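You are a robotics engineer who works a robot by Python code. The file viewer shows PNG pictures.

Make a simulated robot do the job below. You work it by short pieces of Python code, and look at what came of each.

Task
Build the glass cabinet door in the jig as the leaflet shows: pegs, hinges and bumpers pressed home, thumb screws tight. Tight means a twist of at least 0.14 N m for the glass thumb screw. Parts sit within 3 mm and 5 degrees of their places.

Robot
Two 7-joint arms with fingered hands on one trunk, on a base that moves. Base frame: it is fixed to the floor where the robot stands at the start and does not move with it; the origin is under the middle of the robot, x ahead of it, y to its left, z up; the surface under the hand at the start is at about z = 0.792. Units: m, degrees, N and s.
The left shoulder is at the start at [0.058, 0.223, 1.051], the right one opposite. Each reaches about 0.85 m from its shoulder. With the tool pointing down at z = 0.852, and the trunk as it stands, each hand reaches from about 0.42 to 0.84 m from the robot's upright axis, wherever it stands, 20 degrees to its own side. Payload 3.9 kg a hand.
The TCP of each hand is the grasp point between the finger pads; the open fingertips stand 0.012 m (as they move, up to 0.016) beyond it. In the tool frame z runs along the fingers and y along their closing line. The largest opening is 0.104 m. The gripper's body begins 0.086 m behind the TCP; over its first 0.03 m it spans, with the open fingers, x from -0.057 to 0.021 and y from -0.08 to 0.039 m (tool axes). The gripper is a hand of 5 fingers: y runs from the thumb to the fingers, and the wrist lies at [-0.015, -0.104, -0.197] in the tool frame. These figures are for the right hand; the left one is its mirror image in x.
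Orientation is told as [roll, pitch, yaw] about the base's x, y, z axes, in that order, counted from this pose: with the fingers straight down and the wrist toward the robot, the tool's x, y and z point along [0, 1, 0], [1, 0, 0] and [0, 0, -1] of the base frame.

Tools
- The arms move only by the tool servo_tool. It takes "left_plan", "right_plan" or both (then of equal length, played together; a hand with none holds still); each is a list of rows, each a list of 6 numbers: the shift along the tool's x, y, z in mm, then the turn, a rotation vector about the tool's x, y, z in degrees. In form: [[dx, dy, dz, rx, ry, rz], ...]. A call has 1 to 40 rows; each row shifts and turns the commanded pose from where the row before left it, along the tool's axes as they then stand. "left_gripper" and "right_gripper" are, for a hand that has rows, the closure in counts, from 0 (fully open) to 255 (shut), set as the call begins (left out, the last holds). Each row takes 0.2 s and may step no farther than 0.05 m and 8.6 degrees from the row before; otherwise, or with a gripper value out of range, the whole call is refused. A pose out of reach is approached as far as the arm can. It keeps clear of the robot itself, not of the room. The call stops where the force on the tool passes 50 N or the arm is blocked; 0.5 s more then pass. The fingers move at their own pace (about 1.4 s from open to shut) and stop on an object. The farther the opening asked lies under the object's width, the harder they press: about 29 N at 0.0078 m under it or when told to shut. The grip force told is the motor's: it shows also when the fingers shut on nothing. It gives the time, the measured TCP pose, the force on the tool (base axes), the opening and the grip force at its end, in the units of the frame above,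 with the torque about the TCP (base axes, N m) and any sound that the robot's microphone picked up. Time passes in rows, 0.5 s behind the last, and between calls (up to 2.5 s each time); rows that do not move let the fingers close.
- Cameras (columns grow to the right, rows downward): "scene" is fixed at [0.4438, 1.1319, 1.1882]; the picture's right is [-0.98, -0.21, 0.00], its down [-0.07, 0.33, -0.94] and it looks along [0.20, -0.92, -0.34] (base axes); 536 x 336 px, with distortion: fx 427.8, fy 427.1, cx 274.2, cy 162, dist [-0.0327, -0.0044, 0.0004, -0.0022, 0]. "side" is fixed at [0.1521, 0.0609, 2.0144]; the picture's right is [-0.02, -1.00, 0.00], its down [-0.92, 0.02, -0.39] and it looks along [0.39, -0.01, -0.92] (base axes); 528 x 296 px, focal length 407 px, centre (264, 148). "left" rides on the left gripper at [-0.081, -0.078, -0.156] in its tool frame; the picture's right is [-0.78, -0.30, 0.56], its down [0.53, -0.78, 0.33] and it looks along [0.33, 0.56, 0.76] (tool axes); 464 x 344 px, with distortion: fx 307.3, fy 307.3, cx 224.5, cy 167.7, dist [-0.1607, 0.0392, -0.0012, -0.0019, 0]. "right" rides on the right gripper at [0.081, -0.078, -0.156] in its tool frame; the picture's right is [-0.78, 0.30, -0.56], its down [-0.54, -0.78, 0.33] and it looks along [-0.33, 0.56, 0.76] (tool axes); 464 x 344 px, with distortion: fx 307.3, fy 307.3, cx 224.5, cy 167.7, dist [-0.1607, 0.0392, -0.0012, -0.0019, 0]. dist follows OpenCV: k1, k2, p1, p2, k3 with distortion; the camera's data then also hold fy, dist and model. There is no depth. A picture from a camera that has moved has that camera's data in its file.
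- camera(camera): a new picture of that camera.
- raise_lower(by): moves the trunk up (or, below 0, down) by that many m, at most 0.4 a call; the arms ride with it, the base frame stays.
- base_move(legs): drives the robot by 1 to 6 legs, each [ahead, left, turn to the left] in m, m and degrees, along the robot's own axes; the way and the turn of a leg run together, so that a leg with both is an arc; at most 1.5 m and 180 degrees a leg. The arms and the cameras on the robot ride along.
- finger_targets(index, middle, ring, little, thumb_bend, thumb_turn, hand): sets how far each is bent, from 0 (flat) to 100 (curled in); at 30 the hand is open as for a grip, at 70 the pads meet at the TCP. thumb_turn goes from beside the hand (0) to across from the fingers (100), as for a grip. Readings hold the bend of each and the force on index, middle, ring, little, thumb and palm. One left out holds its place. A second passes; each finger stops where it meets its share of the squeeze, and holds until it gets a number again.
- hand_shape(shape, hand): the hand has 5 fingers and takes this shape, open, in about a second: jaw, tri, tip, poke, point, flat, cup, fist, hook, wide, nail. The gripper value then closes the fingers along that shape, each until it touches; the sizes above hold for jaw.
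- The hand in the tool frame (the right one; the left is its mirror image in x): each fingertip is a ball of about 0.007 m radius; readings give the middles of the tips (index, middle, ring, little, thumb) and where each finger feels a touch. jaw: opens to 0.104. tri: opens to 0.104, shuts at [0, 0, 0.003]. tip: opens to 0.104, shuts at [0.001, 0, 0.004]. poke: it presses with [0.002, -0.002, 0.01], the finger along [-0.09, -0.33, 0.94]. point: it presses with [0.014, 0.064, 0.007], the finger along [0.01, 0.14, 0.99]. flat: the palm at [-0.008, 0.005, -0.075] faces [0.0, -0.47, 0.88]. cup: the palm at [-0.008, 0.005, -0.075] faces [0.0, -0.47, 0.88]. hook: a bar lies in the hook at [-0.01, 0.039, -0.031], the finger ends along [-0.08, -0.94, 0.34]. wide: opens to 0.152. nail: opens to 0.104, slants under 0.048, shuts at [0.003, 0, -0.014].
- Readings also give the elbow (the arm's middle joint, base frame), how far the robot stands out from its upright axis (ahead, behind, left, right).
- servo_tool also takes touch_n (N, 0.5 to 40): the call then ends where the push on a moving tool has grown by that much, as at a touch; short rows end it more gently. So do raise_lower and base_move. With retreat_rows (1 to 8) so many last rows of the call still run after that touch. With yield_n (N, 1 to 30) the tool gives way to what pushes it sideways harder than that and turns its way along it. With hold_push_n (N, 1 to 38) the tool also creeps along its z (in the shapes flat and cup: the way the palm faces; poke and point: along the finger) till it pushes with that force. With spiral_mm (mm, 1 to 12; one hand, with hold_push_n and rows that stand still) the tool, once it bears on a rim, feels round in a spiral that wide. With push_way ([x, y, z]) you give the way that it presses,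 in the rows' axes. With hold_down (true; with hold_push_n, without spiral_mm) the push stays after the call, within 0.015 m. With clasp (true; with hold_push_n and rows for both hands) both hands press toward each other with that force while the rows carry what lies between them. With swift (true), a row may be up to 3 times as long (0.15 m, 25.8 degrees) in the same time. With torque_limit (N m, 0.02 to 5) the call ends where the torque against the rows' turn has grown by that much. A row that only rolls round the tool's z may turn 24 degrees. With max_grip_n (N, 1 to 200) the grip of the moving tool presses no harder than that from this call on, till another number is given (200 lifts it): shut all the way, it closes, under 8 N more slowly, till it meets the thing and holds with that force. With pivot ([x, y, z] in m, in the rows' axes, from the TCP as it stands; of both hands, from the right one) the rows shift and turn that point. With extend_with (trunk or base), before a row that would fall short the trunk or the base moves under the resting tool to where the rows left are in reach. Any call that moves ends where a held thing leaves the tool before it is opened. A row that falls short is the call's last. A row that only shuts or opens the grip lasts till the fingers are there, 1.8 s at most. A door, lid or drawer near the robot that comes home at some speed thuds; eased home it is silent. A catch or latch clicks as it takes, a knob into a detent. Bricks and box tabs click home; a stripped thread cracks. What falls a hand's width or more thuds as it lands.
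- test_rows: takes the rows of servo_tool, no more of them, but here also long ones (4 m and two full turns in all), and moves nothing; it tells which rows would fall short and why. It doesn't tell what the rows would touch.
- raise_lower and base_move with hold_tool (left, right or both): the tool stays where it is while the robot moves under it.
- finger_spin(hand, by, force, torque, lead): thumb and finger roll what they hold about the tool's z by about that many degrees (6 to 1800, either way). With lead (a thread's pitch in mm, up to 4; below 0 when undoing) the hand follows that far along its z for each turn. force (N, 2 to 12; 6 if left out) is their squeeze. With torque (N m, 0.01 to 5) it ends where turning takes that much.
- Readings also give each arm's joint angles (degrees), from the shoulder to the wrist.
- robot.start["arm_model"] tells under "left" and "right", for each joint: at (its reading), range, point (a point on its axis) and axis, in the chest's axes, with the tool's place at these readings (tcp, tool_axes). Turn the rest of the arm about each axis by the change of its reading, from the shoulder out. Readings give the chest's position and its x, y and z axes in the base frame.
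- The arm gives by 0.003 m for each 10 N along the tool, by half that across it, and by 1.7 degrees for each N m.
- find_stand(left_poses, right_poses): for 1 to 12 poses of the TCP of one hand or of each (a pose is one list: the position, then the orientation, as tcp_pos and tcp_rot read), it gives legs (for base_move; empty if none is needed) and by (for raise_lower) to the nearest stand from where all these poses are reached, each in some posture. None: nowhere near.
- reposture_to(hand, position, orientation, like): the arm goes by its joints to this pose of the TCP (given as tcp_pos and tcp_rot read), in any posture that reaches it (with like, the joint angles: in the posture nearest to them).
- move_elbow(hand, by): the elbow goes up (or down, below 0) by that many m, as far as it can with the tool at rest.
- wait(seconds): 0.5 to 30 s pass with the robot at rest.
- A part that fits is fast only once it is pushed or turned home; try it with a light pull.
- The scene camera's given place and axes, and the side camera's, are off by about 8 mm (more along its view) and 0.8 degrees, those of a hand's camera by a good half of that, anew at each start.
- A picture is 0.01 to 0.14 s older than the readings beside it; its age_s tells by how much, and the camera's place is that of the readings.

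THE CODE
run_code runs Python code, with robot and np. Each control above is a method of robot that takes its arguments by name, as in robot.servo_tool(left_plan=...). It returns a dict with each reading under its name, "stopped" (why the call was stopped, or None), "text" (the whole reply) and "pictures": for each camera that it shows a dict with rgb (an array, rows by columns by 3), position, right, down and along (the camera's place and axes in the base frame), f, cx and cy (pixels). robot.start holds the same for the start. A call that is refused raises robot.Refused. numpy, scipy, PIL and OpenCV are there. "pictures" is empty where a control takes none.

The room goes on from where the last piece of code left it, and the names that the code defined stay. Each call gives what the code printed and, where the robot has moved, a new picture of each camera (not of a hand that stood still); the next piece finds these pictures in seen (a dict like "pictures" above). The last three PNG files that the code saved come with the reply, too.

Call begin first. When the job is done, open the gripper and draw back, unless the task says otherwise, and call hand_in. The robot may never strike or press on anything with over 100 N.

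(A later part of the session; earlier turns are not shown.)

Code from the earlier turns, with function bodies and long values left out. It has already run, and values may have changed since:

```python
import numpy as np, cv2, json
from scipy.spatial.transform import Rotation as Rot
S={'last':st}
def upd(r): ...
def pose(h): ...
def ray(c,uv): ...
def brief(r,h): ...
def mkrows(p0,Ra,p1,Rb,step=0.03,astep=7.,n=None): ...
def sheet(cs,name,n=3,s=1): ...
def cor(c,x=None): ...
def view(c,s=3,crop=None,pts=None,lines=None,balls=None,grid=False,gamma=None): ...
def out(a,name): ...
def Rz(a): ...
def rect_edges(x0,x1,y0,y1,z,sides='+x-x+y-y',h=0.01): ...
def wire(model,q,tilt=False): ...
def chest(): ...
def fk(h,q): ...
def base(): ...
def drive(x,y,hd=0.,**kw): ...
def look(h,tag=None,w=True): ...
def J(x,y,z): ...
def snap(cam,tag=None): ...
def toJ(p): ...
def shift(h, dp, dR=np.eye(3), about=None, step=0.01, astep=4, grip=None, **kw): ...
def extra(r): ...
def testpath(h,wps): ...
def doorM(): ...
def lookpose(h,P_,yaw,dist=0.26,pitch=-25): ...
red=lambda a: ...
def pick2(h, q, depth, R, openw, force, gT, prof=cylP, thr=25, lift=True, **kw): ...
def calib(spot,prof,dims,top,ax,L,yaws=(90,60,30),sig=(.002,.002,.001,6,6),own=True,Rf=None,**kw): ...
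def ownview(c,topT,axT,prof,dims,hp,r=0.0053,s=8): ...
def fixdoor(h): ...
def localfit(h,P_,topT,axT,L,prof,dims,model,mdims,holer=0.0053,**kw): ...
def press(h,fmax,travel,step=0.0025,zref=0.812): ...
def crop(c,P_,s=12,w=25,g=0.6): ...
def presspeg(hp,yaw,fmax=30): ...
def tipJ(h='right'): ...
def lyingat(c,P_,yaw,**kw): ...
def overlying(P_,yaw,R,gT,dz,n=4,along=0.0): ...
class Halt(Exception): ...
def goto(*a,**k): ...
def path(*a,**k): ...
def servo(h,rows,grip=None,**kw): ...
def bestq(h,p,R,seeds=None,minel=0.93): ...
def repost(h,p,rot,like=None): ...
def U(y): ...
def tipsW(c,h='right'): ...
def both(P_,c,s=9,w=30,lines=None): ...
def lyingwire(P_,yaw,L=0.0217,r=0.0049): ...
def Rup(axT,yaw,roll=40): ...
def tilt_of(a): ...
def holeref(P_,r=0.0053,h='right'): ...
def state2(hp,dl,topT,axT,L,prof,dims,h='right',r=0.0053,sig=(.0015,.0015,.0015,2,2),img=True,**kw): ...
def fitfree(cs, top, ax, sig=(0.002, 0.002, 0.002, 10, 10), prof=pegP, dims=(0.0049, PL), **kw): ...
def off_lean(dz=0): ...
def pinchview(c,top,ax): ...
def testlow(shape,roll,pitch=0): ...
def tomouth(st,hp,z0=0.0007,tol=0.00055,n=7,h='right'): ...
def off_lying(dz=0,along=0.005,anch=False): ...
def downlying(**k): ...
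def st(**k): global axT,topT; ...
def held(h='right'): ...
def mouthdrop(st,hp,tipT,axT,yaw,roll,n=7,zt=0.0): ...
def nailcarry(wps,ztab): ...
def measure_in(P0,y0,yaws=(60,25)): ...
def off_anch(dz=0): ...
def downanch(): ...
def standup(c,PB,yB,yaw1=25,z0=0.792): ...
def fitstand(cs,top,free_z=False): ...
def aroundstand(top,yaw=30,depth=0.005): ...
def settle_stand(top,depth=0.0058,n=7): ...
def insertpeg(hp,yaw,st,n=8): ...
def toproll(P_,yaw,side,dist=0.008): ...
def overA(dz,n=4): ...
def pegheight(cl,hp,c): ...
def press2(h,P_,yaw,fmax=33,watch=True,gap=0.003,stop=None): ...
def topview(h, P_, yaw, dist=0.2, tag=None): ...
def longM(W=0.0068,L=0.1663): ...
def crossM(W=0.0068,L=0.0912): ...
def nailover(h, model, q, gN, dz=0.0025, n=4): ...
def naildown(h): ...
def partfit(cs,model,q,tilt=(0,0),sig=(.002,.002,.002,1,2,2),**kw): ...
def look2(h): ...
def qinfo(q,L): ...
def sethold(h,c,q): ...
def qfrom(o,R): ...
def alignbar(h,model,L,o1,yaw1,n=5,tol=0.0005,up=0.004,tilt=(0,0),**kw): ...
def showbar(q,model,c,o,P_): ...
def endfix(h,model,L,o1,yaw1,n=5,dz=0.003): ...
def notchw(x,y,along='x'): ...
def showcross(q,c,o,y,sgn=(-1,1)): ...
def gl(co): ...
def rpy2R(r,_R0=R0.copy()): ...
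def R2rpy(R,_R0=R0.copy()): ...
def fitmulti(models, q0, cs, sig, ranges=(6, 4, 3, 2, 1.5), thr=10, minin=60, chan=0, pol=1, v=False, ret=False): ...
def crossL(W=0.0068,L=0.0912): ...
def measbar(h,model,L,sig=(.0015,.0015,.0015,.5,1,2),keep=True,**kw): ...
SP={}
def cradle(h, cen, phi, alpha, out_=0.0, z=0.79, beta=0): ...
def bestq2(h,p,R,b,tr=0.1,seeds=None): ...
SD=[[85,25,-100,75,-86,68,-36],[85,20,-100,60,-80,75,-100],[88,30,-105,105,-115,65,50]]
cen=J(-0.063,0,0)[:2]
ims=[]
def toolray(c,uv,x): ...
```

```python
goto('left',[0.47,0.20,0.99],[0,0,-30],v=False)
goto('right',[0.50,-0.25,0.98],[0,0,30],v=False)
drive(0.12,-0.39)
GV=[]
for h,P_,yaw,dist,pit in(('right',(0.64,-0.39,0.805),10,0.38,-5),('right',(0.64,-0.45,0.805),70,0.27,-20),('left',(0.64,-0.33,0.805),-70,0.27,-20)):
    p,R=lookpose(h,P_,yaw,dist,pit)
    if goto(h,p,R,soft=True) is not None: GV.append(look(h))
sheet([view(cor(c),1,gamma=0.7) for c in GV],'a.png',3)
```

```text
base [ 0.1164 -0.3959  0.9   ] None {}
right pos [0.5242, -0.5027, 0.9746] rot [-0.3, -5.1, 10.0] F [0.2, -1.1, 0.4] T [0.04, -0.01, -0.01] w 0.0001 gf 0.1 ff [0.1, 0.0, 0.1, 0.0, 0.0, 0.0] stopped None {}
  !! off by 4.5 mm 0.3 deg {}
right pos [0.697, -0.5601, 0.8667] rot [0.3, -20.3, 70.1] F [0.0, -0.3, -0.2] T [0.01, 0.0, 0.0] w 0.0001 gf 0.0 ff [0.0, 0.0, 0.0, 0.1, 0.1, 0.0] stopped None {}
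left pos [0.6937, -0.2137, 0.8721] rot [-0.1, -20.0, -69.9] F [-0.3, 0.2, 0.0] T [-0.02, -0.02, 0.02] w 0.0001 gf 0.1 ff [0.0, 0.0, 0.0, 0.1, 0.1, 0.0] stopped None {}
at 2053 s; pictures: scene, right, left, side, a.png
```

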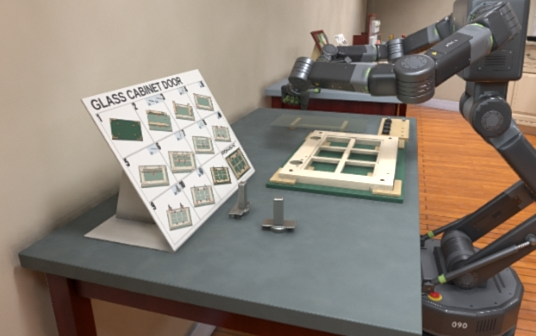

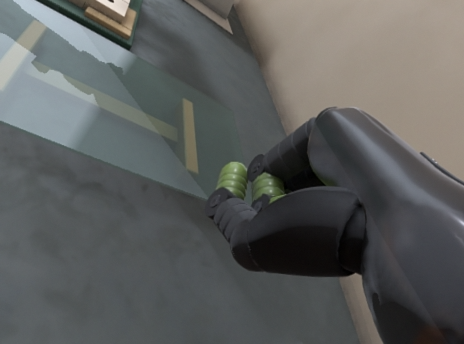

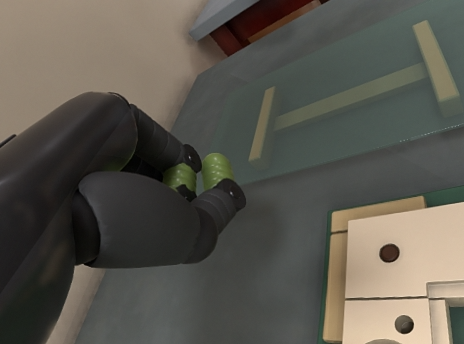

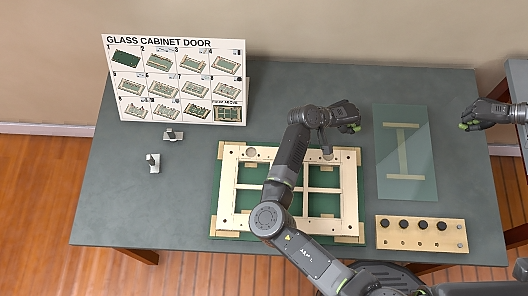

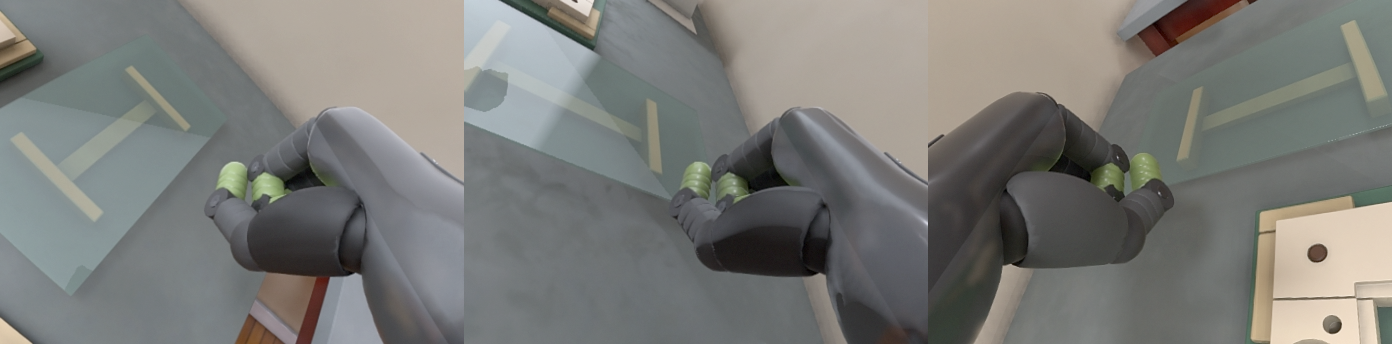

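```python
def glassM(W=0.09,L=0.165): return rect_edges(-L,L,-W,W,0,h=0)
def tint(a): 
    g=(a[...,1]+0.3*a[...,2]-1.3*a[...,0])/(a.mean(-1)+20)*600;return cv2.GaussianBlur(g,(0,0),0.6)
qG=fitmulti([glassM]*3,[0.64,-0.39,0.804,-4,0,0,0.09,0.165],GV,[.01,.01,.005,2,0,0,.003,.003],ranges=(12,9,6,4,3,2),thr=8,minin=-999,chan=tint,v=True)
qG2=fitmulti([glassM]*3,np.r_[qG[:6],0.09,0.165],GV,[.01,.01,.005,2,0,0,0,0],ranges=(4,3,2),thr=8,minin=-999,chan=tint,v=True)
def restM(a=0.09,w=0.006,l=0.058): return rect_edges(a-w,a+w,-l,l,0,h=0)+rect_edges(-a-w,-a+w,-l,l,0,h=0)
qR=fitmulti([restM]*3,[qG[0],qG[1],0.8,qG[3],0,0,0.09,0.006,0.058],GV,[.005,.005,.005,2,0,0,.005,.002,.003],ranges=(9,6,4,3,2),thr=6,minin=0,v=True)
ims=[]
for c in GV:
    c_=dict(cor(c));g=tint(np.asarray(c['rgb']).astype(float));c_['rgb']=np.repeat(np.clip(g*1.5+60,0,255).astype(np.uint8)[...,None],3,2)
    ims.append(view(c_,1,lines=wire(glassM,qG,True)))
sheet(ims+[view(cor(c),1,lines=wire(restM,qR,True),gamma=0.7) for c in GV],'a.png',3)
out(view(cor(GV[2]),6,(340,20,464,170),gamma=0.7,lines=wire(restM,qR,True)),'b.png')
```

```text
fit [ 0.6432 -0.3926  0.8012 -4.0304  0.      0.      0.0923  0.1668] [161, 94, 125] med 0.27
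fit [ 0.6428 -0.394   0.8027 -3.7046  0.      0.      0.09    0.165 ] [160, 94, 91] med 0.4
fit [ 0.6422 -0.3928  0.7996 -3.9366  0.      0.      0.0899  0.0072  0.059 ] [92, 78, 91] med 0.11
at 2053 s; pictures: a.png, b.png
```

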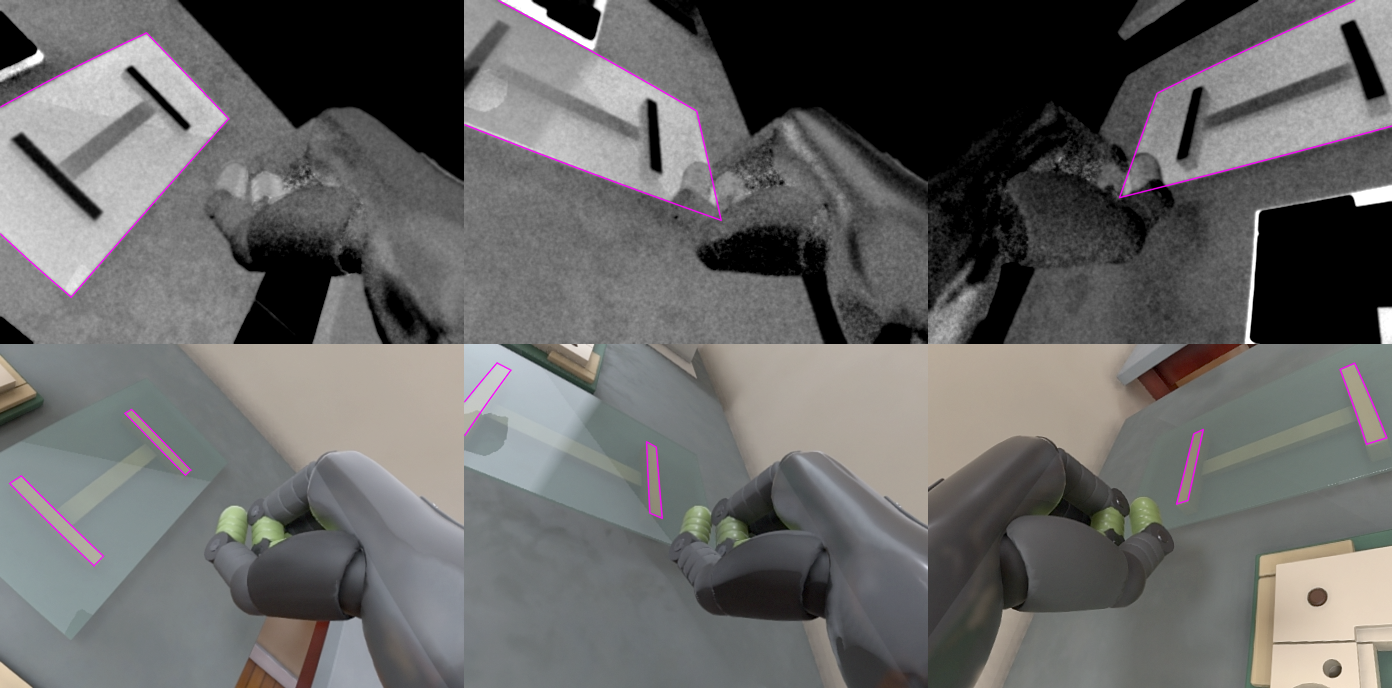

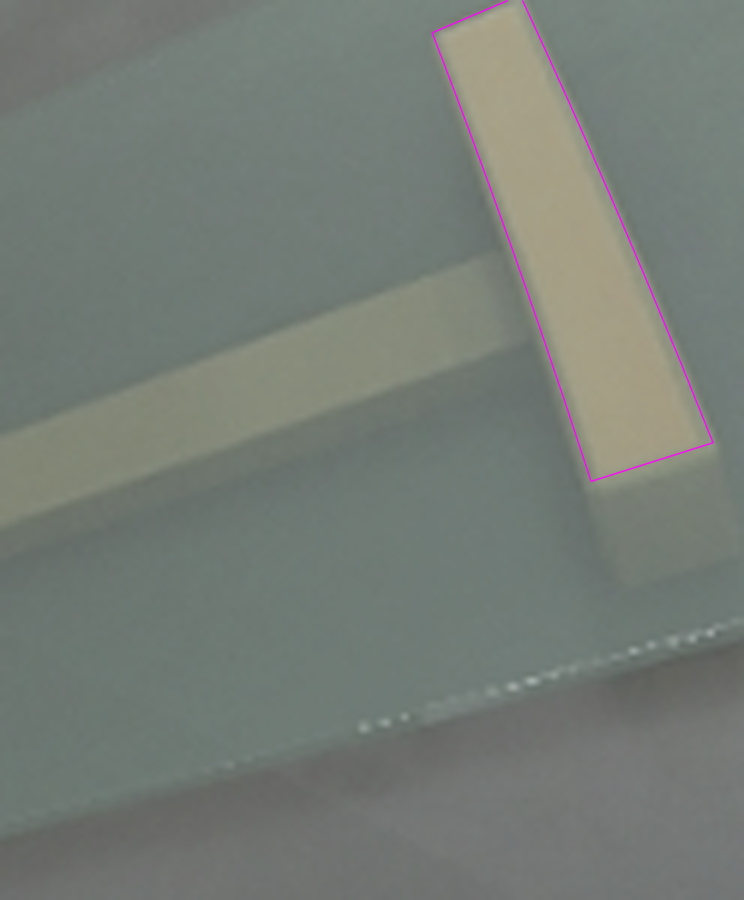

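```python
QG=np.array([0.6428,-0.3927,0.800,-4.0]);GW,GL=0.091,0.166
def cradle(h,cen,phi,alpha=35,out_=0.0,z=0.79,beta=0):
    s=-1 if h=='right' else 1
    R=Rz(phi)@Rot.from_euler('y',beta,degrees=True).as_matrix()@rpy2R([0,alpha,90*s]);tip=np.array([0.0105*s,0.0335,0.004])
    P_=np.array([cen[0],cen[1],z])+Rz(phi)@np.array([0,s*(GW+out_),0])
    return P_-R@tip,R
goto('left',[0.58,-0.12,1.0],[0,0,-30],v=False);goto('right',[0.58,-0.62,1.0],[0,0,30],v=False)
b=list(base())
for nm,cen,phi,o_,z,bb in(('high',(0.60,-0.39),-4,0.10,0.95,b),('pick',QG[:2],-4,0,0.79,b),('turned',(0.60,-0.39),48,0,0.835,b),('place',J(-0.065,0,0)[:2],86,0,0.80,[0.075,-0.309,38])):
    x_=[bestq2(h,*cradle(h,cen,phi,35,o_,z),bb,0.1,SD) for h in('right','left')]
    print(nm,[(round(x[0]),x[1].round().astype(int).tolist(),x[2].round(2).tolist()) for x in x_])
print(S['last']['right_joint angles'],S['last']['left_joint angles'],S['last']['trunk travel left (down, up)'])
```

```text
high [(33, [112, 41, -110, 99, -78, 82, -31], [0.39, -0.82, 1.24]), (32, [110, 37, -110, 90, -77, 83, -45], [0.4, 0.01, 1.24])]
pick [(41, [88, 21, -106, 76, -91, 74, -29], [0.46, -0.71, 1.13]), (41, [87, 18, -105, 71, -91, 74, -42], [0.45, -0.08, 1.12])]
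turned [(37, [91, 14, -102, 65, -88, 78, -86], [0.47, -0.68, 1.14]), (40, [95, 24, -107, 102, -90, 75, 35], [0.44, -0.05, 1.17])]
place [(36, [87, 13, -103, 63, -91, 75, -87], [0.52, -0.32, 1.12]), (40, [89, 24, -107, 101, -96, 74, 36], [0.13, 0.16, 1.14])]
[83.8, 66.5, -70.5, 118.7, 77.2, -66.9, 23.8] [81.8, 70.7, -68.6, 115.3, 82.0, -65.0, 14.7] [-0.272, 0.12]
at 2057 s; pictures: scene, right, left, side
```

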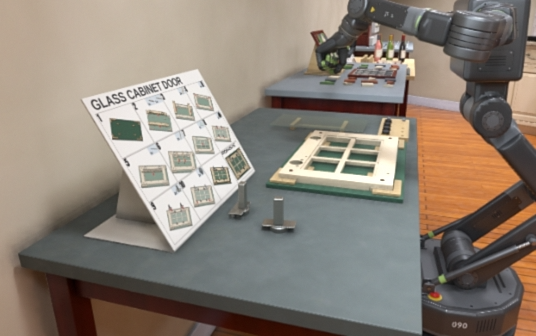

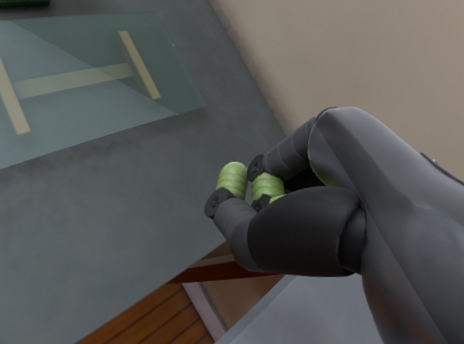

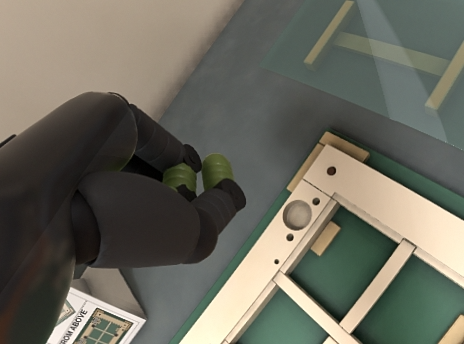

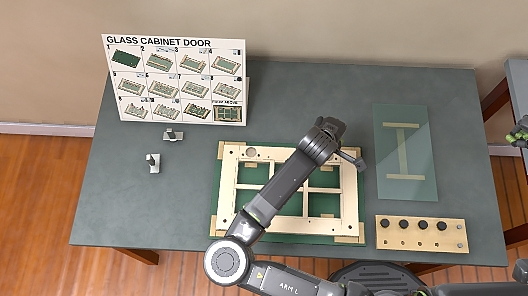

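```python
def swing(h,q1):
    q0=np.array(S['last'][h+'_joint angles']);cp,cR=chest();P_=np.array([cp+cR@fk(h,q0+(q1-q0)*t_)[0] for t_ in np.linspace(0,1,11)]);print(h,'swing',P_.min(0).round(2),P_.max(0).round(2))
TG={}
for h in('right','left'):
    p,R=cradle(h,(0.60,-0.39),-4,35,0.10,0.93);x=bestq2(h,p,R,list(base()),0.1,SD);TG[h]=(p,R,x[1]);swing(h,x[1])
for h in('right','left'):
    p,R,q_=TG[h];repost(h,p,R2rpy(R),q_)
```

```text
right swing [ 0.58 -0.62  0.95] [ 0.71 -0.4   1.17]
left swing [ 0.58 -0.36  0.95] [ 0.74 -0.12  1.18]
right pos [0.5993, -0.5566, 0.9532] rot [0.1, 34.9, -94.0] F [-0.2, -0.2, 0.6] T [0.0, 0.04, 0.01] w 0.0001 gf 0.0 ff [0.0, 0.0, 0.0, 0.0, 0.1, 0.0] stopped None {}
[109.3, 42.2, -107.3, 100.2, -80.6, 83.4, -29.9] [0.3988, -0.8194, 1.2143]
left pos [0.6245, -0.2259, 0.9522] rot [0.0, 34.9, 85.8] F [-0.5, 0.4, 0.9] T [-0.03, 0.0, 0.02] w 0.0001 gf 0.0 ff [0.1, 0.1, 0.0, 0.0, 0.1, 0.1] stopped None {}
[108.0, 38.8, -107.0, 92.1, -80.2, 83.5, -43.8] [0.4021, 0.0246, 1.2106]
at 2066 s; pictures: scene, right, left, side
```

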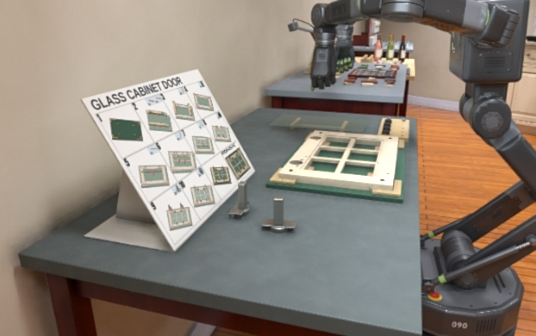

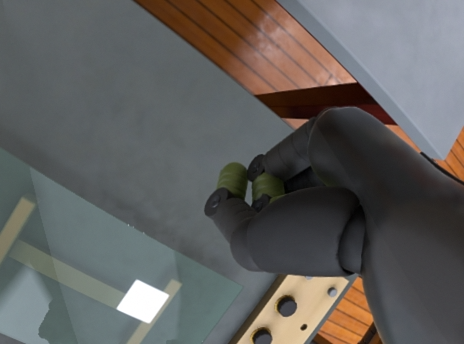

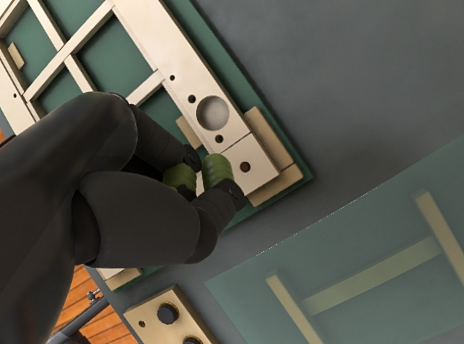

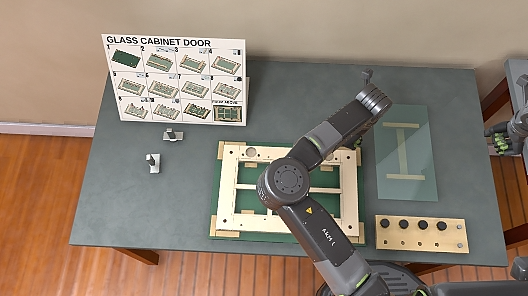

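```python
HH=('right','left')
for h in HH: upd(robot.hand_shape(shape='jaw',hand=h))
def servo2(rows,v=False,**kw):
    n=len(rows['right']);assert n==len(rows['left'])
    t=robot.test_rows(right_plan=rows['right'],left_plan=rows['left'])['text']
    if 'fall short' in t: raise Halt(t)
    r=upd(robot.servo_tool(right_plan=rows['right'],left_plan=rows['left'],**kw))
    ex_=extra(r)
    if ex_ or r['stopped']: print('  !!',r['stopped'],ex_)
    return r
def goto2(T,step=0.02,astep=4,**kw):
    n=max(len(mkrows(*pose(h),*T[h],step,astep)) for h in HH)
    return servo2({h:mkrows(*pose(h),*T[h],n=n) for h in HH},**kw)
def rowmid(h):
    p,R=pose(h);return p+R@np.array(S['last'][h+'_fingertips'])[[0,2]].mean(0)
def carry(dp,dphi=0,step=0.008,astep=1.5,about=None,**kw):
    a=(rowmid('left')+rowmid('right'))/2 if about is None else np.array(about);dp=np.array(dp,float)
    n=int(max(1,np.ceil(np.linalg.norm(dp)/step),np.ceil(abs(dphi)/astep)));rows={}
    for h in HH:
        p0,Ra=pose(h);p,R=p0,Ra;rows[h]=[]
        for k in range(1,n+1):
            Q=Rz(dphi*k/n);p1=a+Q@(p0-a)+dp*k/n;rows[h]+=mkrows(p,R,p1,Q@Ra,n=1);p,R=p1,Q@Ra
    return servo2(rows,**kw)
def rep2(w=True):
    r=upd(robot.wait(seconds=0.5)) if w else S['last'];a,b_=rowmid('right'),rowmid('left');d=b_-a
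    yaw={h:R2rpy(pose(h)[1]) for h in HH};ph=(yaw['right'][2]+90+((yaw['left'][2]-90+180)%360-180))/2;dl=Rz(-ph)@d
    print('mid',((a+b_)/2).round(4),'phi %.1f'%ph,'rel',(dl*1000).round(1),'roll',[round(yaw[h][0],1) for h in HH],'F',[(Rz(-ph)@r[h+'_mean force']).round(1).tolist() for h in HH],'ff',[r[h+'_finger forces'][:5] for h in HH])
    return dl
r=upd(robot.servo_tool(right_plan=[[0]*6]*4,left_plan=[[0]*6]*4,right_gripper=127,left_gripper=127,max_grip_n=200));r=upd(robot.wait(seconds=1))
for h in HH: print(h,r[h+'_bend'],(np.array(r[h+'_fingertips'])*1000).round(1).tolist())
goto2({h:cradle(h,QG[:2],QG[3],35,0.02,0.86) for h in HH})
goto2({h:cradle(h,QG[:2],QG[3],35,0.0,0.845) for h in HH});rep2()
carry([-0.04,0,0]);rep2()
for k in range(4): carry([0,0,0],13);rep2();print('   ',[S['last'][h+'_joint angles'] for h in HH])
```

```text
right [50.0, 50.0, 50.0, 50.0, 50.0, 100.0] [[5.4, 33.0, 3.4], [-11.1, 32.8, 3.7], [-26.9, 33.8, -0.1], [-41.9, 34.7, -12.2], [0.1, -33.7, 2.8]]
left [50.0, 50.0, 50.0, 50.0, 51.0, 100.0] [[-6.5, 33.1, 3.5], [10.8, 32.8, 3.6], [27.6, 33.6, 0.5], [42.3, 35.2, -13.0], [0.5, -33.9, 2.5]]
mid [ 0.6424 -0.3929  0.8472] phi -4.1 rel [  0.9 187.   -1.7] roll [-0.1, 0.1] F [[0.2, -0.2, -0.2], [-0.0, -0.1, -0.2]] ff [[0.0, 0.0, 0.1, 0.0, 0.0], [0.1, 0.0, 0.0, 0.0, 0.0]]
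mid [ 0.6013 -0.3937  0.8448] phi -4.1 rel [  1.3 184.7  -0.1] roll [-0.1, 0.1] F [[0.4, 0.2, -0.3], [0.2, 0.2, -0.3]] ff [[0.0, 0.1, 0.0, 0.1, 0.1], [0.0, 0.0, 0.0, 0.0, 0.0]]
mid [ 0.6017 -0.3939  0.845 ] phi 8.9 rel [  0.8 181.2  -0.3] roll [0.1, -0.1] F [[0.1, 0.1, 0.3], [0.2, -0.1, -0.3]] ff [[0.1, 0.0, 0.0, 0.0, 0.1], [0.1, 0.1, 0.0, 0.0, 0.0]]
    [[98.5, 24.7, -108.6, 87.7, -85.7, 75.1, -36.6], [98.8, 25.6, -108.3, 93.8, -86.5, 75.4, -14.9]]
mid [ 0.6016 -0.3946  0.8442] phi 21.8 rel [  0.8 181.7   2. ] roll [-0.2, 0.1] F [[0.2, -0.2, 0.1], [0.2, -0.4, -0.4]] ff [[0.0, 0.1, 0.1, 0.1, 0.0], [0.0, 0.0, 0.0, 0.0, 0.1]]
    [[97.3, 22.0, -107.7, 81.1, -85.3, 76.0, -53.2], [99.9, 25.7, -109.7, 98.0, -86.2, 74.3, 2.0]]
mid [ 0.6016 -0.394   0.8444] phi 34.7 rel [  5.6 185.4   0.3] roll [0.0, 0.0] F [[-0.3, 0.3, -0.1], [0.0, -0.1, 0.3]] ff [[0.0, 0.0, 0.1, 0.1, 0.1], [0.0, 0.0, 0.0, 0.0, 0.1]]
    [[96.1, 19.2, -106.6, 75.2, -85.3, 76.2, -68.9], [100.0, 25.0, -109.7, 101.2, -86.6, 74.0, 18.8]]
mid [ 0.6013 -0.3934  0.8444] phi 47.8 rel [  2.1 183.4   0.9] roll [-0.1, 0.2] F [[-0.1, 0.0, -0.1], [0.0, 0.1, 0.1]] ff [[0.0, 0.1, 0.1, 0.0, 0.1], [0.1, 0.0, 0.0, 0.0, 0.0]]
    [[95.0, 15.4, -105.4, 68.5, -84.9, 76.9, -84.7], [99.9, 23.4, -109.4, 103.6, -86.8, 73.8, 35.8]]
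at 2088 s; pictures: scene, right, left, side
```

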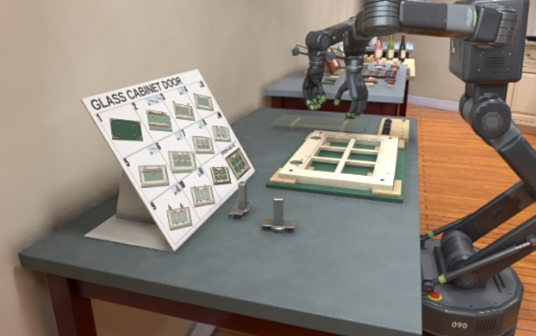

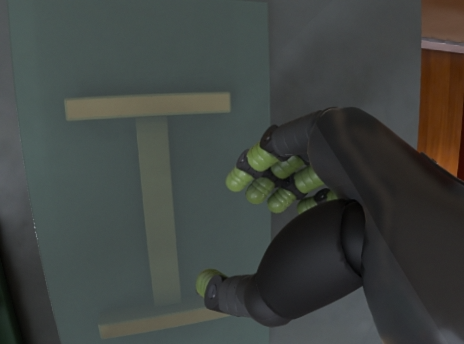

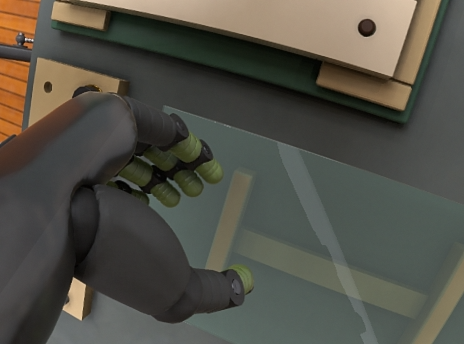

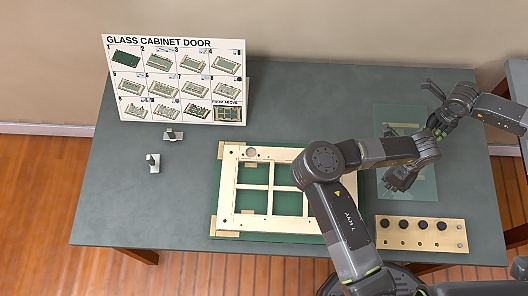

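```python
B0=base().copy();t0=S['last']['time']
d=Rz(-B0[2])@np.array([0.075-B0[0],-0.309-B0[1],0])
r=upd(robot.base_move(legs=[[float(d[0]),float(d[1]),0.]],touch_n=15));print(base(),r['stopped'],r['time']-t0);t0=r['time'];rep2()
r=upd(robot.base_move(legs=[[0.,0.,float(38.5-base()[2])]],touch_n=15));print(base(),r['stopped'],r['time']-t0);rep2()
cr,cl_=snap('right'),snap('left');cs_=snap('side')
print([(toJ(rowmid(h))*1000).round(1) for h in HH],[S['last'][h+'_joint angles'] for h in HH],S['last']['stands out'])
sheet([cr,cl_],'a.png',2);out(view(cs_,2),'b.png')
```

```text
[ 0.0766 -0.301   0.3   ] None 2.5
mid [ 0.5602 -0.3054  0.8436] phi 47.8 rel [  3.2 182.7   0.3] roll [-0.1, 0.2] F [[-0.3, 0.4, 0.1], [0.2, 0.1, 0.1]] ff [[0.1, 0.0, 0.1, 0.1, 0.1], [0.0, 0.0, 0.0, 0.0, 0.0]]
[ 0.0773 -0.3064 39.2   ] None 6.299999999999727
mid [ 0.4546 -0.0044  0.8441] phi 86.6 rel [  0.4 182.9  -0.4] roll [-0.1, 0.0] F [[-0.1, -0.4, -0.2], [-0.0, 0.3, 0.4]] ff [[0.0, 0.0, 0.0, 0.1, 0.0], [0.0, 0.0, 0.0, 0.0, 0.0]]
[array([ 27.1,   9.6, 844.3]), array([-155.8,    8. ,  843.9])] [[95.0, 15.4, -105.4, 68.5, -84.9, 76.9, -84.7], [99.9, 23.4, -109.4, 103.6, -86.8, 73.8, 35.8]] [0.61, 0.385, 0.404, 0.367]
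at 2097 s; pictures: scene, right, left, side, a.png, b.png
```

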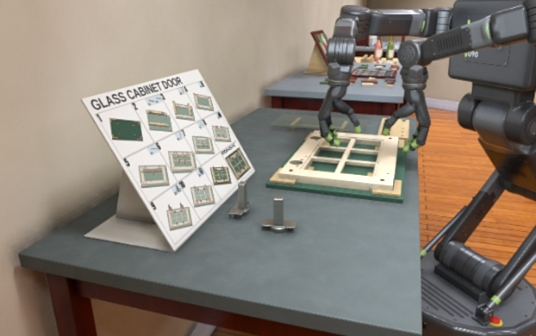

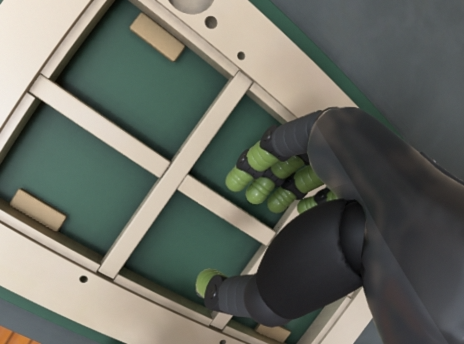

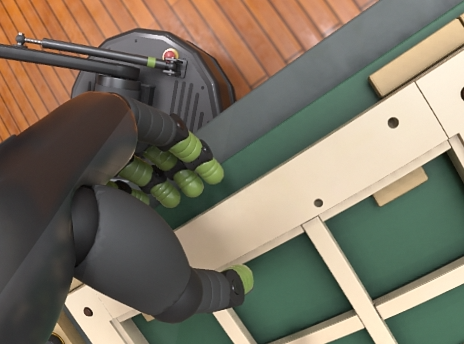

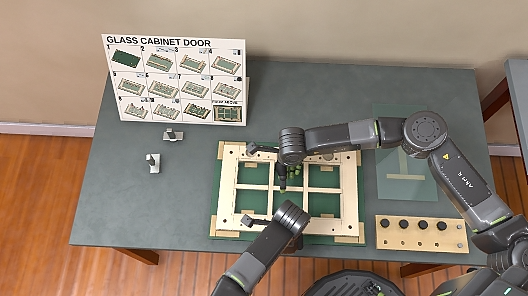

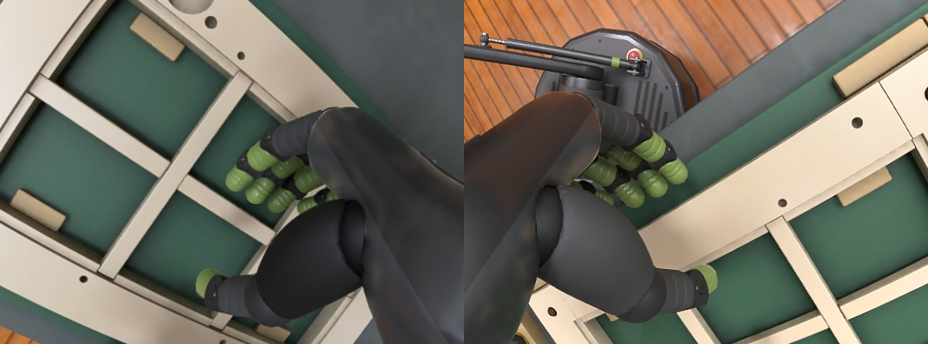

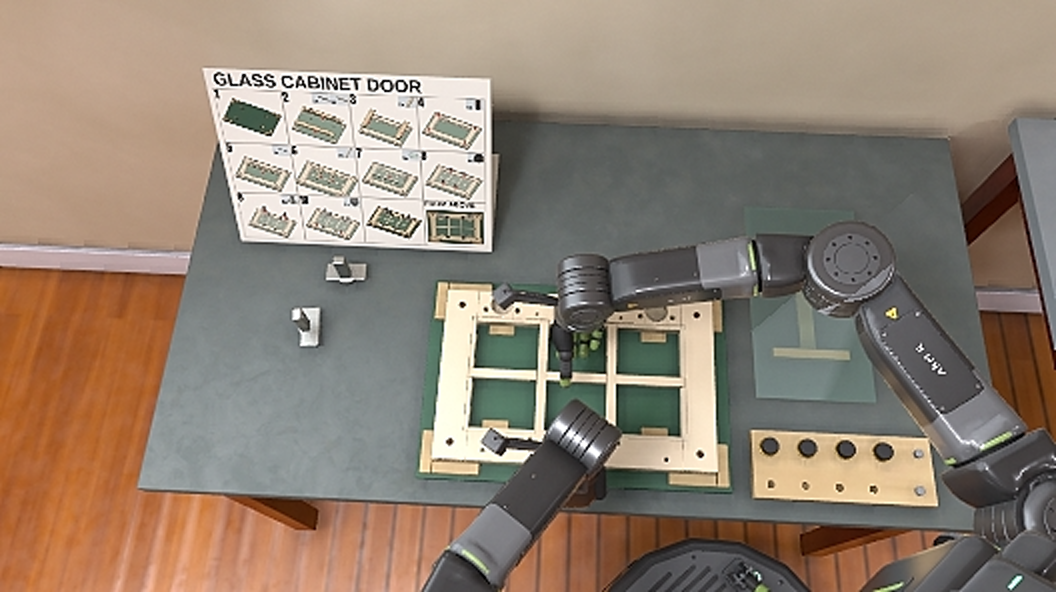

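```python
cs_=snap('scene');out(view(cs_,10,(310,105,430,165),gamma=0.7),'a.png')
r=upd(robot.base_move(legs=[[0.,0.,float(0.5-base()[2])]],touch_n=15))
b=base();d=Rz(-b[2])@np.array([0.116-b[0],-0.396-b[1],0]);r=upd(robot.base_move(legs=[[float(d[0]),float(d[1]),0.]]));print(base())
carry([0,0,0],-26,astep=3);carry([0,0,0],-26,astep=3)
goto2({h:cradle(h,QG[:2],QG[3],35,0.022,0.83) for h in HH},step=0.01);rep2()
cr,cl_=snap('right'),snap('left')
def glassM(W=GW+0.0008,L=GL+0.0008): return rect_edges(-L,L,-W,W,0,h=0)
def restM2(): return restM(0.09,0.007,0.059)
for c in(cr,cl_):
    q=fitmulti([restM2],[0.6422,-0.3928,0.7996,-3.94,0,0],[c],[.003,.003,0,1,0,0],thr=6,minin=0,v=True)
    q=fitmulti([glassM],[QG[0],QG[1],0.802,QG[3],0,0],[c],[.003,.003,0,1,0,0],thr=8,minin=-999,chan=tint,v=True)
sheet([view(cor(c),2,lines=wire(glassM,np.r_[QG[:2],0.802,QG[3]]),gamma=0.7) for c in(cr,cl_)],'b.png',2)
```

```text
[ 0.1195 -0.3843  0.9   ]
mid [ 0.6445 -0.3939  0.8308] phi -4.0 rel [  0.8 230.8  -1.1] roll [-0.1, -0.6] F [[0.1, 0.4, -0.1], [0.2, 0.1, -0.1]] ff [[0.0, 0.0, 0.1, 0.1, 0.0], [0.1, 0.0, 0.0, 0.1, 0.1]]
fit [ 0.6418 -0.3921  0.7996 -4.0175  0.      0.    ] [54] med 0.28
fit [ 0.6429 -0.3912  0.802  -4.0144  0.      0.    ] [58] med 0.2
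fit [ 0.6449 -0.3923  0.7996 -3.9598  0.      0.    ] [34] med 0.11
fit [ 0.6432 -0.3939  0.802  -4.0261  0.      0.    ] [64] med 0.14
at 2111 s; pictures: scene, right, left, side, a.png, b.png
```

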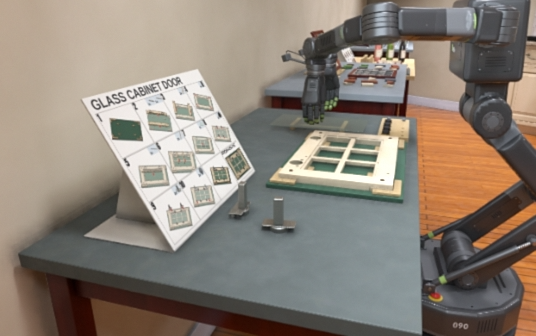

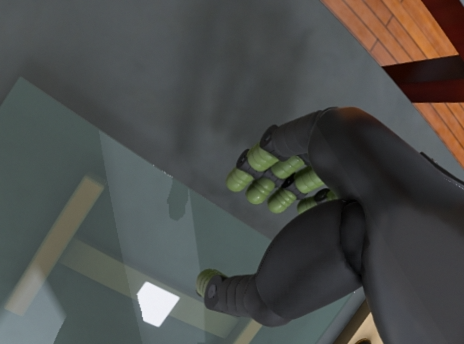

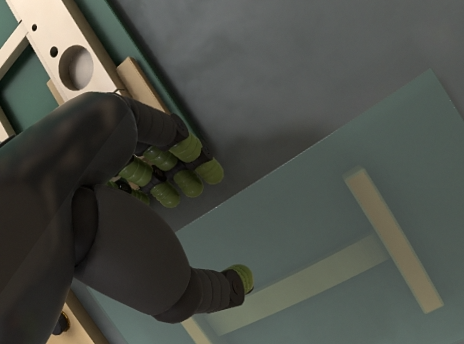

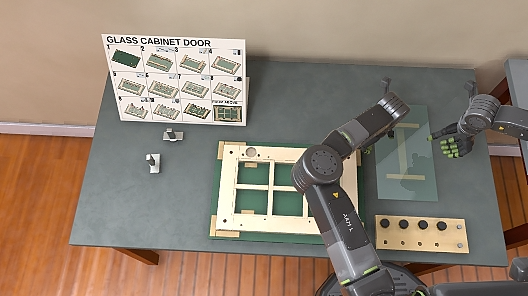

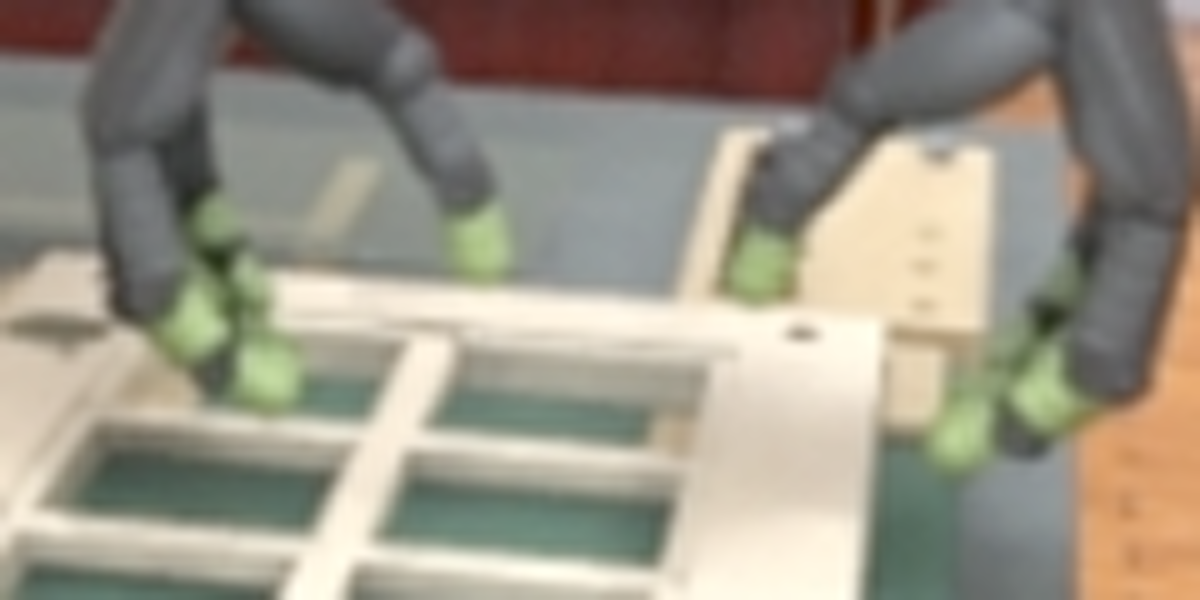

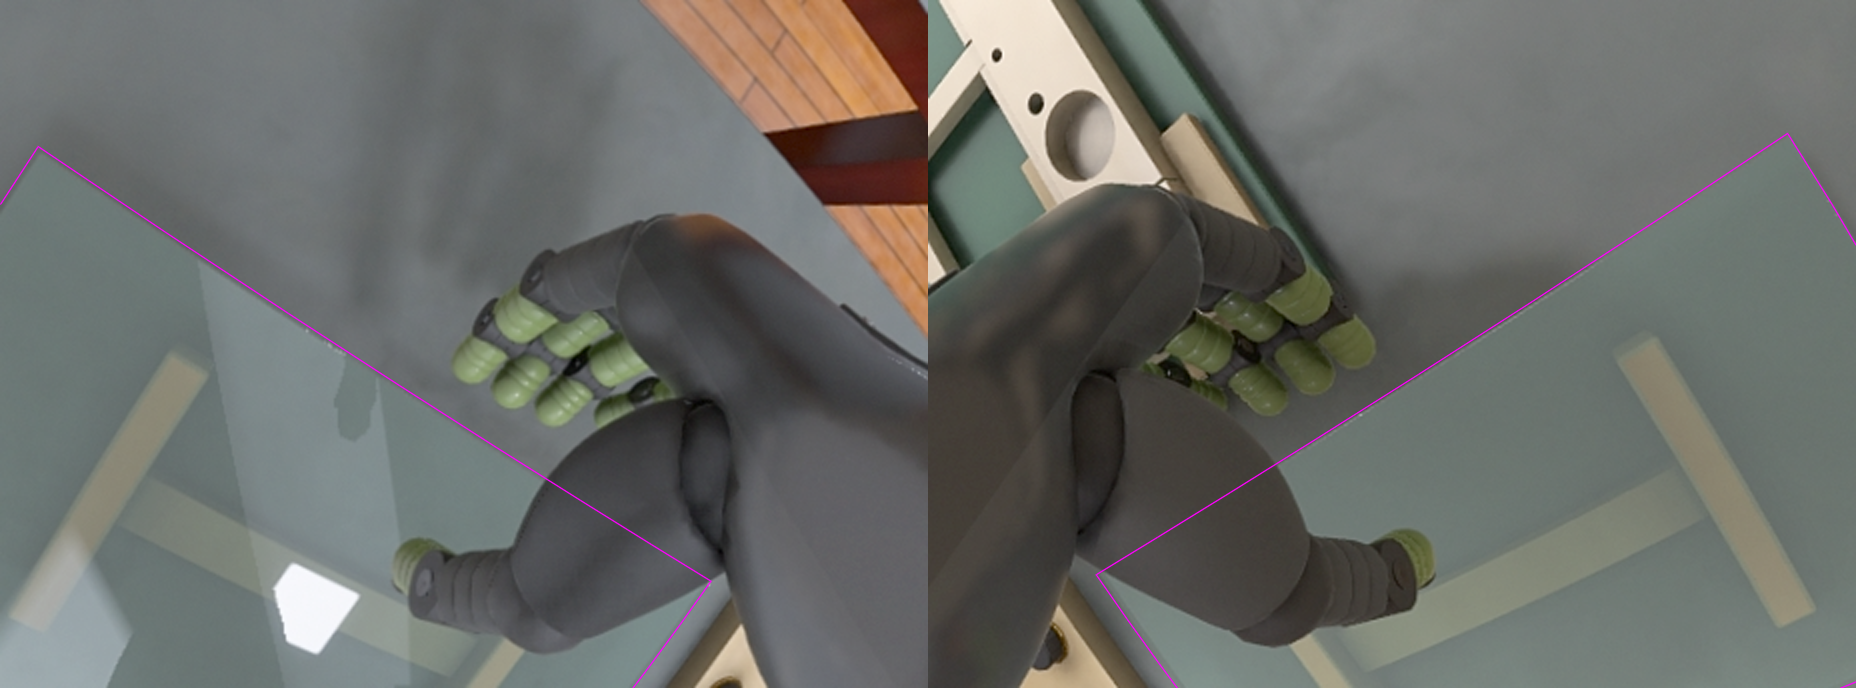

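```python
goto2({h:cradle(h,QG[:2],QG[3],35,0.012,0.816) for h in HH},step=0.005)
def inG(P_,q=None):
    q=QG if q is None else q;d=Rz(-q[3])@(np.array(P_)-[q[0],q[1],0]);return d
for h in HH:
    c=look(h);T=c['tp']+np.array(S['last'][h+'_fingertips'])@c['tR'].T;print(h,[(inG(t_)*1000).round(1).tolist() for t_ in T])
for h in HH:
    s=-1 if h=='right' else 1;m=inG(rowmid(h));e=Rz(QG[3])@np.array([-m[0],s*(GW+0.0115)-m[1],0])
    shift(h,e+[0,0,-0.004],step=0.003)
    r=shift(h,[0,0,0.7885-rowmid(h)[2]],step=0.002,touch_n=2);brief(r,h)
    c=look(h);T=c['tp']+np.array(S['last'][h+'_fingertips'])@c['tR'].T;print(h,[(inG(t_)*1000).round(1).tolist() for t_ in T],S['last'][h+'_mean force'],S['last'].get(h+'_touch'))
```

```text
right [[14.3, -100.0, 817.3], [-2.2, -99.8, 817.2], [-17.9, -102.8, 819.8], [-32.9, -110.5, 829.3], [9.0, -45.6, 855.8]]
left [[15.5, 101.9, 818.1], [-1.8, 101.6, 818.2], [-18.6, 104.0, 820.4], [-33.2, 113.1, 830.6], [8.7, 47.5, 857.2]]
right pos [0.6488, -0.4701, 0.8097] rot [-0.1, 34.7, -93.9] F [-0.2, 0.0, 1.2] T [-0.04, 0.01, -0.01] w 0.0516 gf 0.1 ff [1.5, 0.0, 0.0, 0.1, 0.1, 0.1] stopped None {}
right [[17.1, -100.3, 787.5], [0.2, -101.3, 787.4], [-15.6, -104.3, 790.0], [-30.5, -112.0, 799.5], [11.4, -47.1, 826.0]] [-0.05, -0.41, 1.47] [[0.0098, 0.034, 0.0117], None, None, None, None]
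left pos [0.6603, -0.3161, 0.8137] rot [0.3, 34.7, 86.2] F [0.5, -0.9, 1.4] T [0.02, -0.01, -0.02] w 0.0515 gf 0.1 ff [0.0, 0.6, 0.1, 0.1, 0.0, 0.0] stopped stopped in row 13 (left hand): the force on the tool changed by as much as was asked; the commanded pose now lies on the row's line, as far along as the tool got {}
left [[18.0, 103.0, 792.4], [-0.6, 102.9, 792.2], [-16.1, 105.1, 794.7], [-30.7, 114.1, 805.0], [11.2, 48.6, 831.5]] [0.17, -0.87, 0.63] [None, [0.012, 0.0587, -0.0241], None, None, None]
at 2123 s; pictures: scene, right, left, side
```

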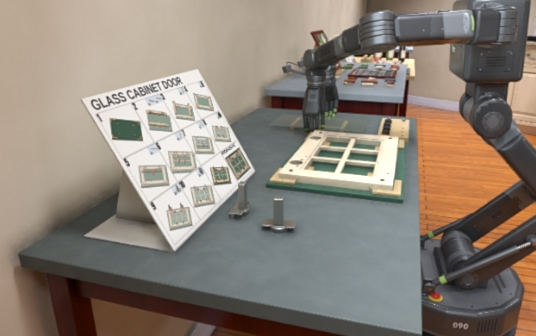

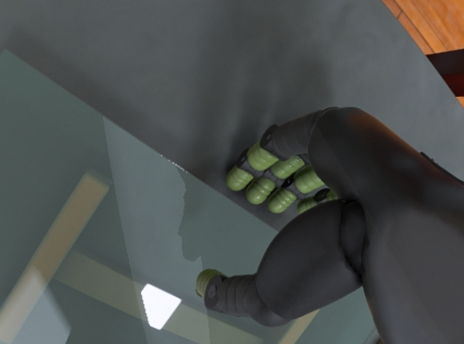

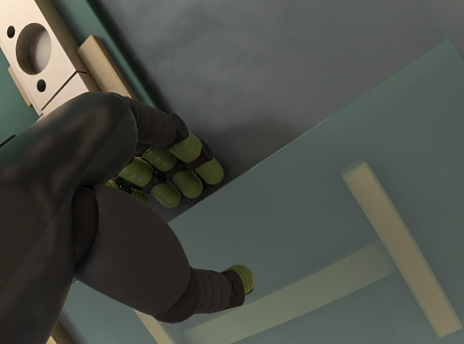

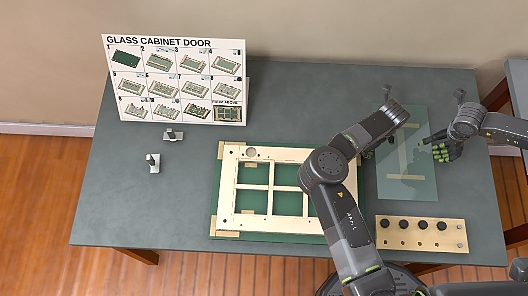

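```python
def setrows(yy,z,x=0.0,step=0.0015,**kw):
    T={}
    for h in HH:
        s=-1 if h=='right' else 1;p,R=pose(h);m=inG(rowmid(h));T[h]=(p+Rz(QG[3])@np.array([x-m[0],s*yy-m[1],z-m[2]]),R)
    return goto2(T,step=step,**kw)
shift('left',Rz(QG[3])@np.array([0,-0.005,-0.001]),step=0.0015)
setrows(0.096,0.7902);rep2()
for k in range(8):
    r=servo2({h:mkrows(*pose(h),pose(h)[0]+Rz(QG[3])@np.array([0,0.0015*(1 if h=='right' else -1),0]),pose(h)[1],n=2) for h in HH});rep2()
    f=[sum(S['last'][h+'_finger forces'][:3]) for h in HH]
    if min(f)>1.5 or max(f)>5: break
for h in HH:
    c=look(h);T=c['tp']+np.array(S['last'][h+'_fingertips'])@c['tR'].T;print(h,[(inG(t_)*1000).round(1).tolist() for t_ in T[:3]],[None if t_ is None else (inG(c['tp']+c['tR']@t_)*1000).round(1).tolist() for t_ in (S['last'].get(h+'_touch') or [])])
```

```text
mid [ 0.6421 -0.3933  0.7892] phi -3.8 rel [  2.4 190.2   0.4] roll [-0.1, 0.3] F [[0.5, 0.4, 0.1], [0.1, 0.3, 0.5]] ff [[0.3, 0.0, 0.0, 0.1, 0.0], [0.6, 0.0, 0.0, 0.1, 0.0]]
mid [ 0.6423 -0.3937  0.7895] phi -3.8 rel [  3.1 188.6  -1.3] roll [-0.1, 0.3] F [[-0.4, -0.1, -0.1], [0.3, 0.1, 0.7]] ff [[0.1, 0.0, 0.0, 0.1, 0.0], [1.0, 0.0, 0.0, 0.1, 0.0]]
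mid [ 0.6427 -0.3935  0.7892] phi -3.8 rel [  3.6 185.5  -0.1] roll [-0.2, 0.3] F [[0.0, 0.0, 0.5], [-0.0, 0.1, 0.1]] ff [[0.1, 0.1, 0.1, 0.0, 0.0], [0.1, 0.1, 0.0, 0.0, 0.0]]
mid [ 0.6429 -0.3925  0.7894] phi -3.8 rel [  1.4 182.    1.2] roll [-0.2, 0.3] F [[0.0, -0.6, 0.1], [-0.1, -0.1, -0.0]] ff [[0.0, 0.0, 0.0, 0.0, 0.0], [0.0, 0.0, 0.0, 0.0, 0.0]]
mid [ 0.6432 -0.3925  0.7897] phi -3.8 rel [  0.9 181.3   0.1] roll [-0.2, 0.3] F [[-0.2, 0.4, 0.2], [0.3, -0.2, 0.1]] ff [[0.1, 0.0, 0.0, 0.0, 0.0], [0.1, 0.1, 0.0, 0.0, 0.1]]
mid [ 0.6428 -0.3933  0.79  ] phi -3.8 rel [  1.7 178.6  -0.7] roll [-0.2, 0.3] F [[-0.2, 0.0, 0.2], [-0.2, -0.2, 0.1]] ff [[0.0, 0.1, 0.1, 0.1, 0.1], [0.1, 0.1, 0.1, 0.1, 0.0]]
mid [ 0.6426 -0.3924  0.7905] phi -3.8 rel [  0.8 172.5   1.5] roll [-0.1, 0.3] F [[-0.2, 0.5, -0.3], [-0.1, 0.6, 0.2]] ff [[0.0, 0.0, 0.0, 0.0, 0.1], [0.3, 0.1, 0.1, 0.3, 0.0]]
mid [ 0.6429 -0.3927  0.7896] phi -3.8 rel [  1.1 171.6  -1.6] roll [-0.2, 0.3] F [[0.0, -0.7, -0.3], [-0.2, 2.3, 0.2]] ff [[0.2, 0.1, 0.0, 0.6, 0.1], [0.1, 0.0, 0.0, 2.4, 0.0]]
mid [ 0.6428 -0.3925  0.7886] phi -3.8 rel [ -0.2 170.2  -0.8] roll [-0.1, 0.2] F [[-0.0, -2.8, -0.9], [-0.8, 3.0, -0.7]] ff [[0.5, 0.0, 0.0, 2.9, 0.1], [0.9, 0.1, 0.0, 3.0, 0.0]]
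right [[17.0, -83.5, 787.6], [-0.2, -83.6, 788.4], [-15.9, -86.6, 791.0]] [[17.3, -90.2, 800.1], None, None, [-32.7, -91.6, 799.3], None]
left [[16.6, 82.7, 788.0], [-0.4, 83.8, 786.4], [-16.9, 85.9, 790.3]] [None, None, None, [-32.4, 90.8, 799.8], None]
at 2138 s; pictures: scene, right, left, side
```

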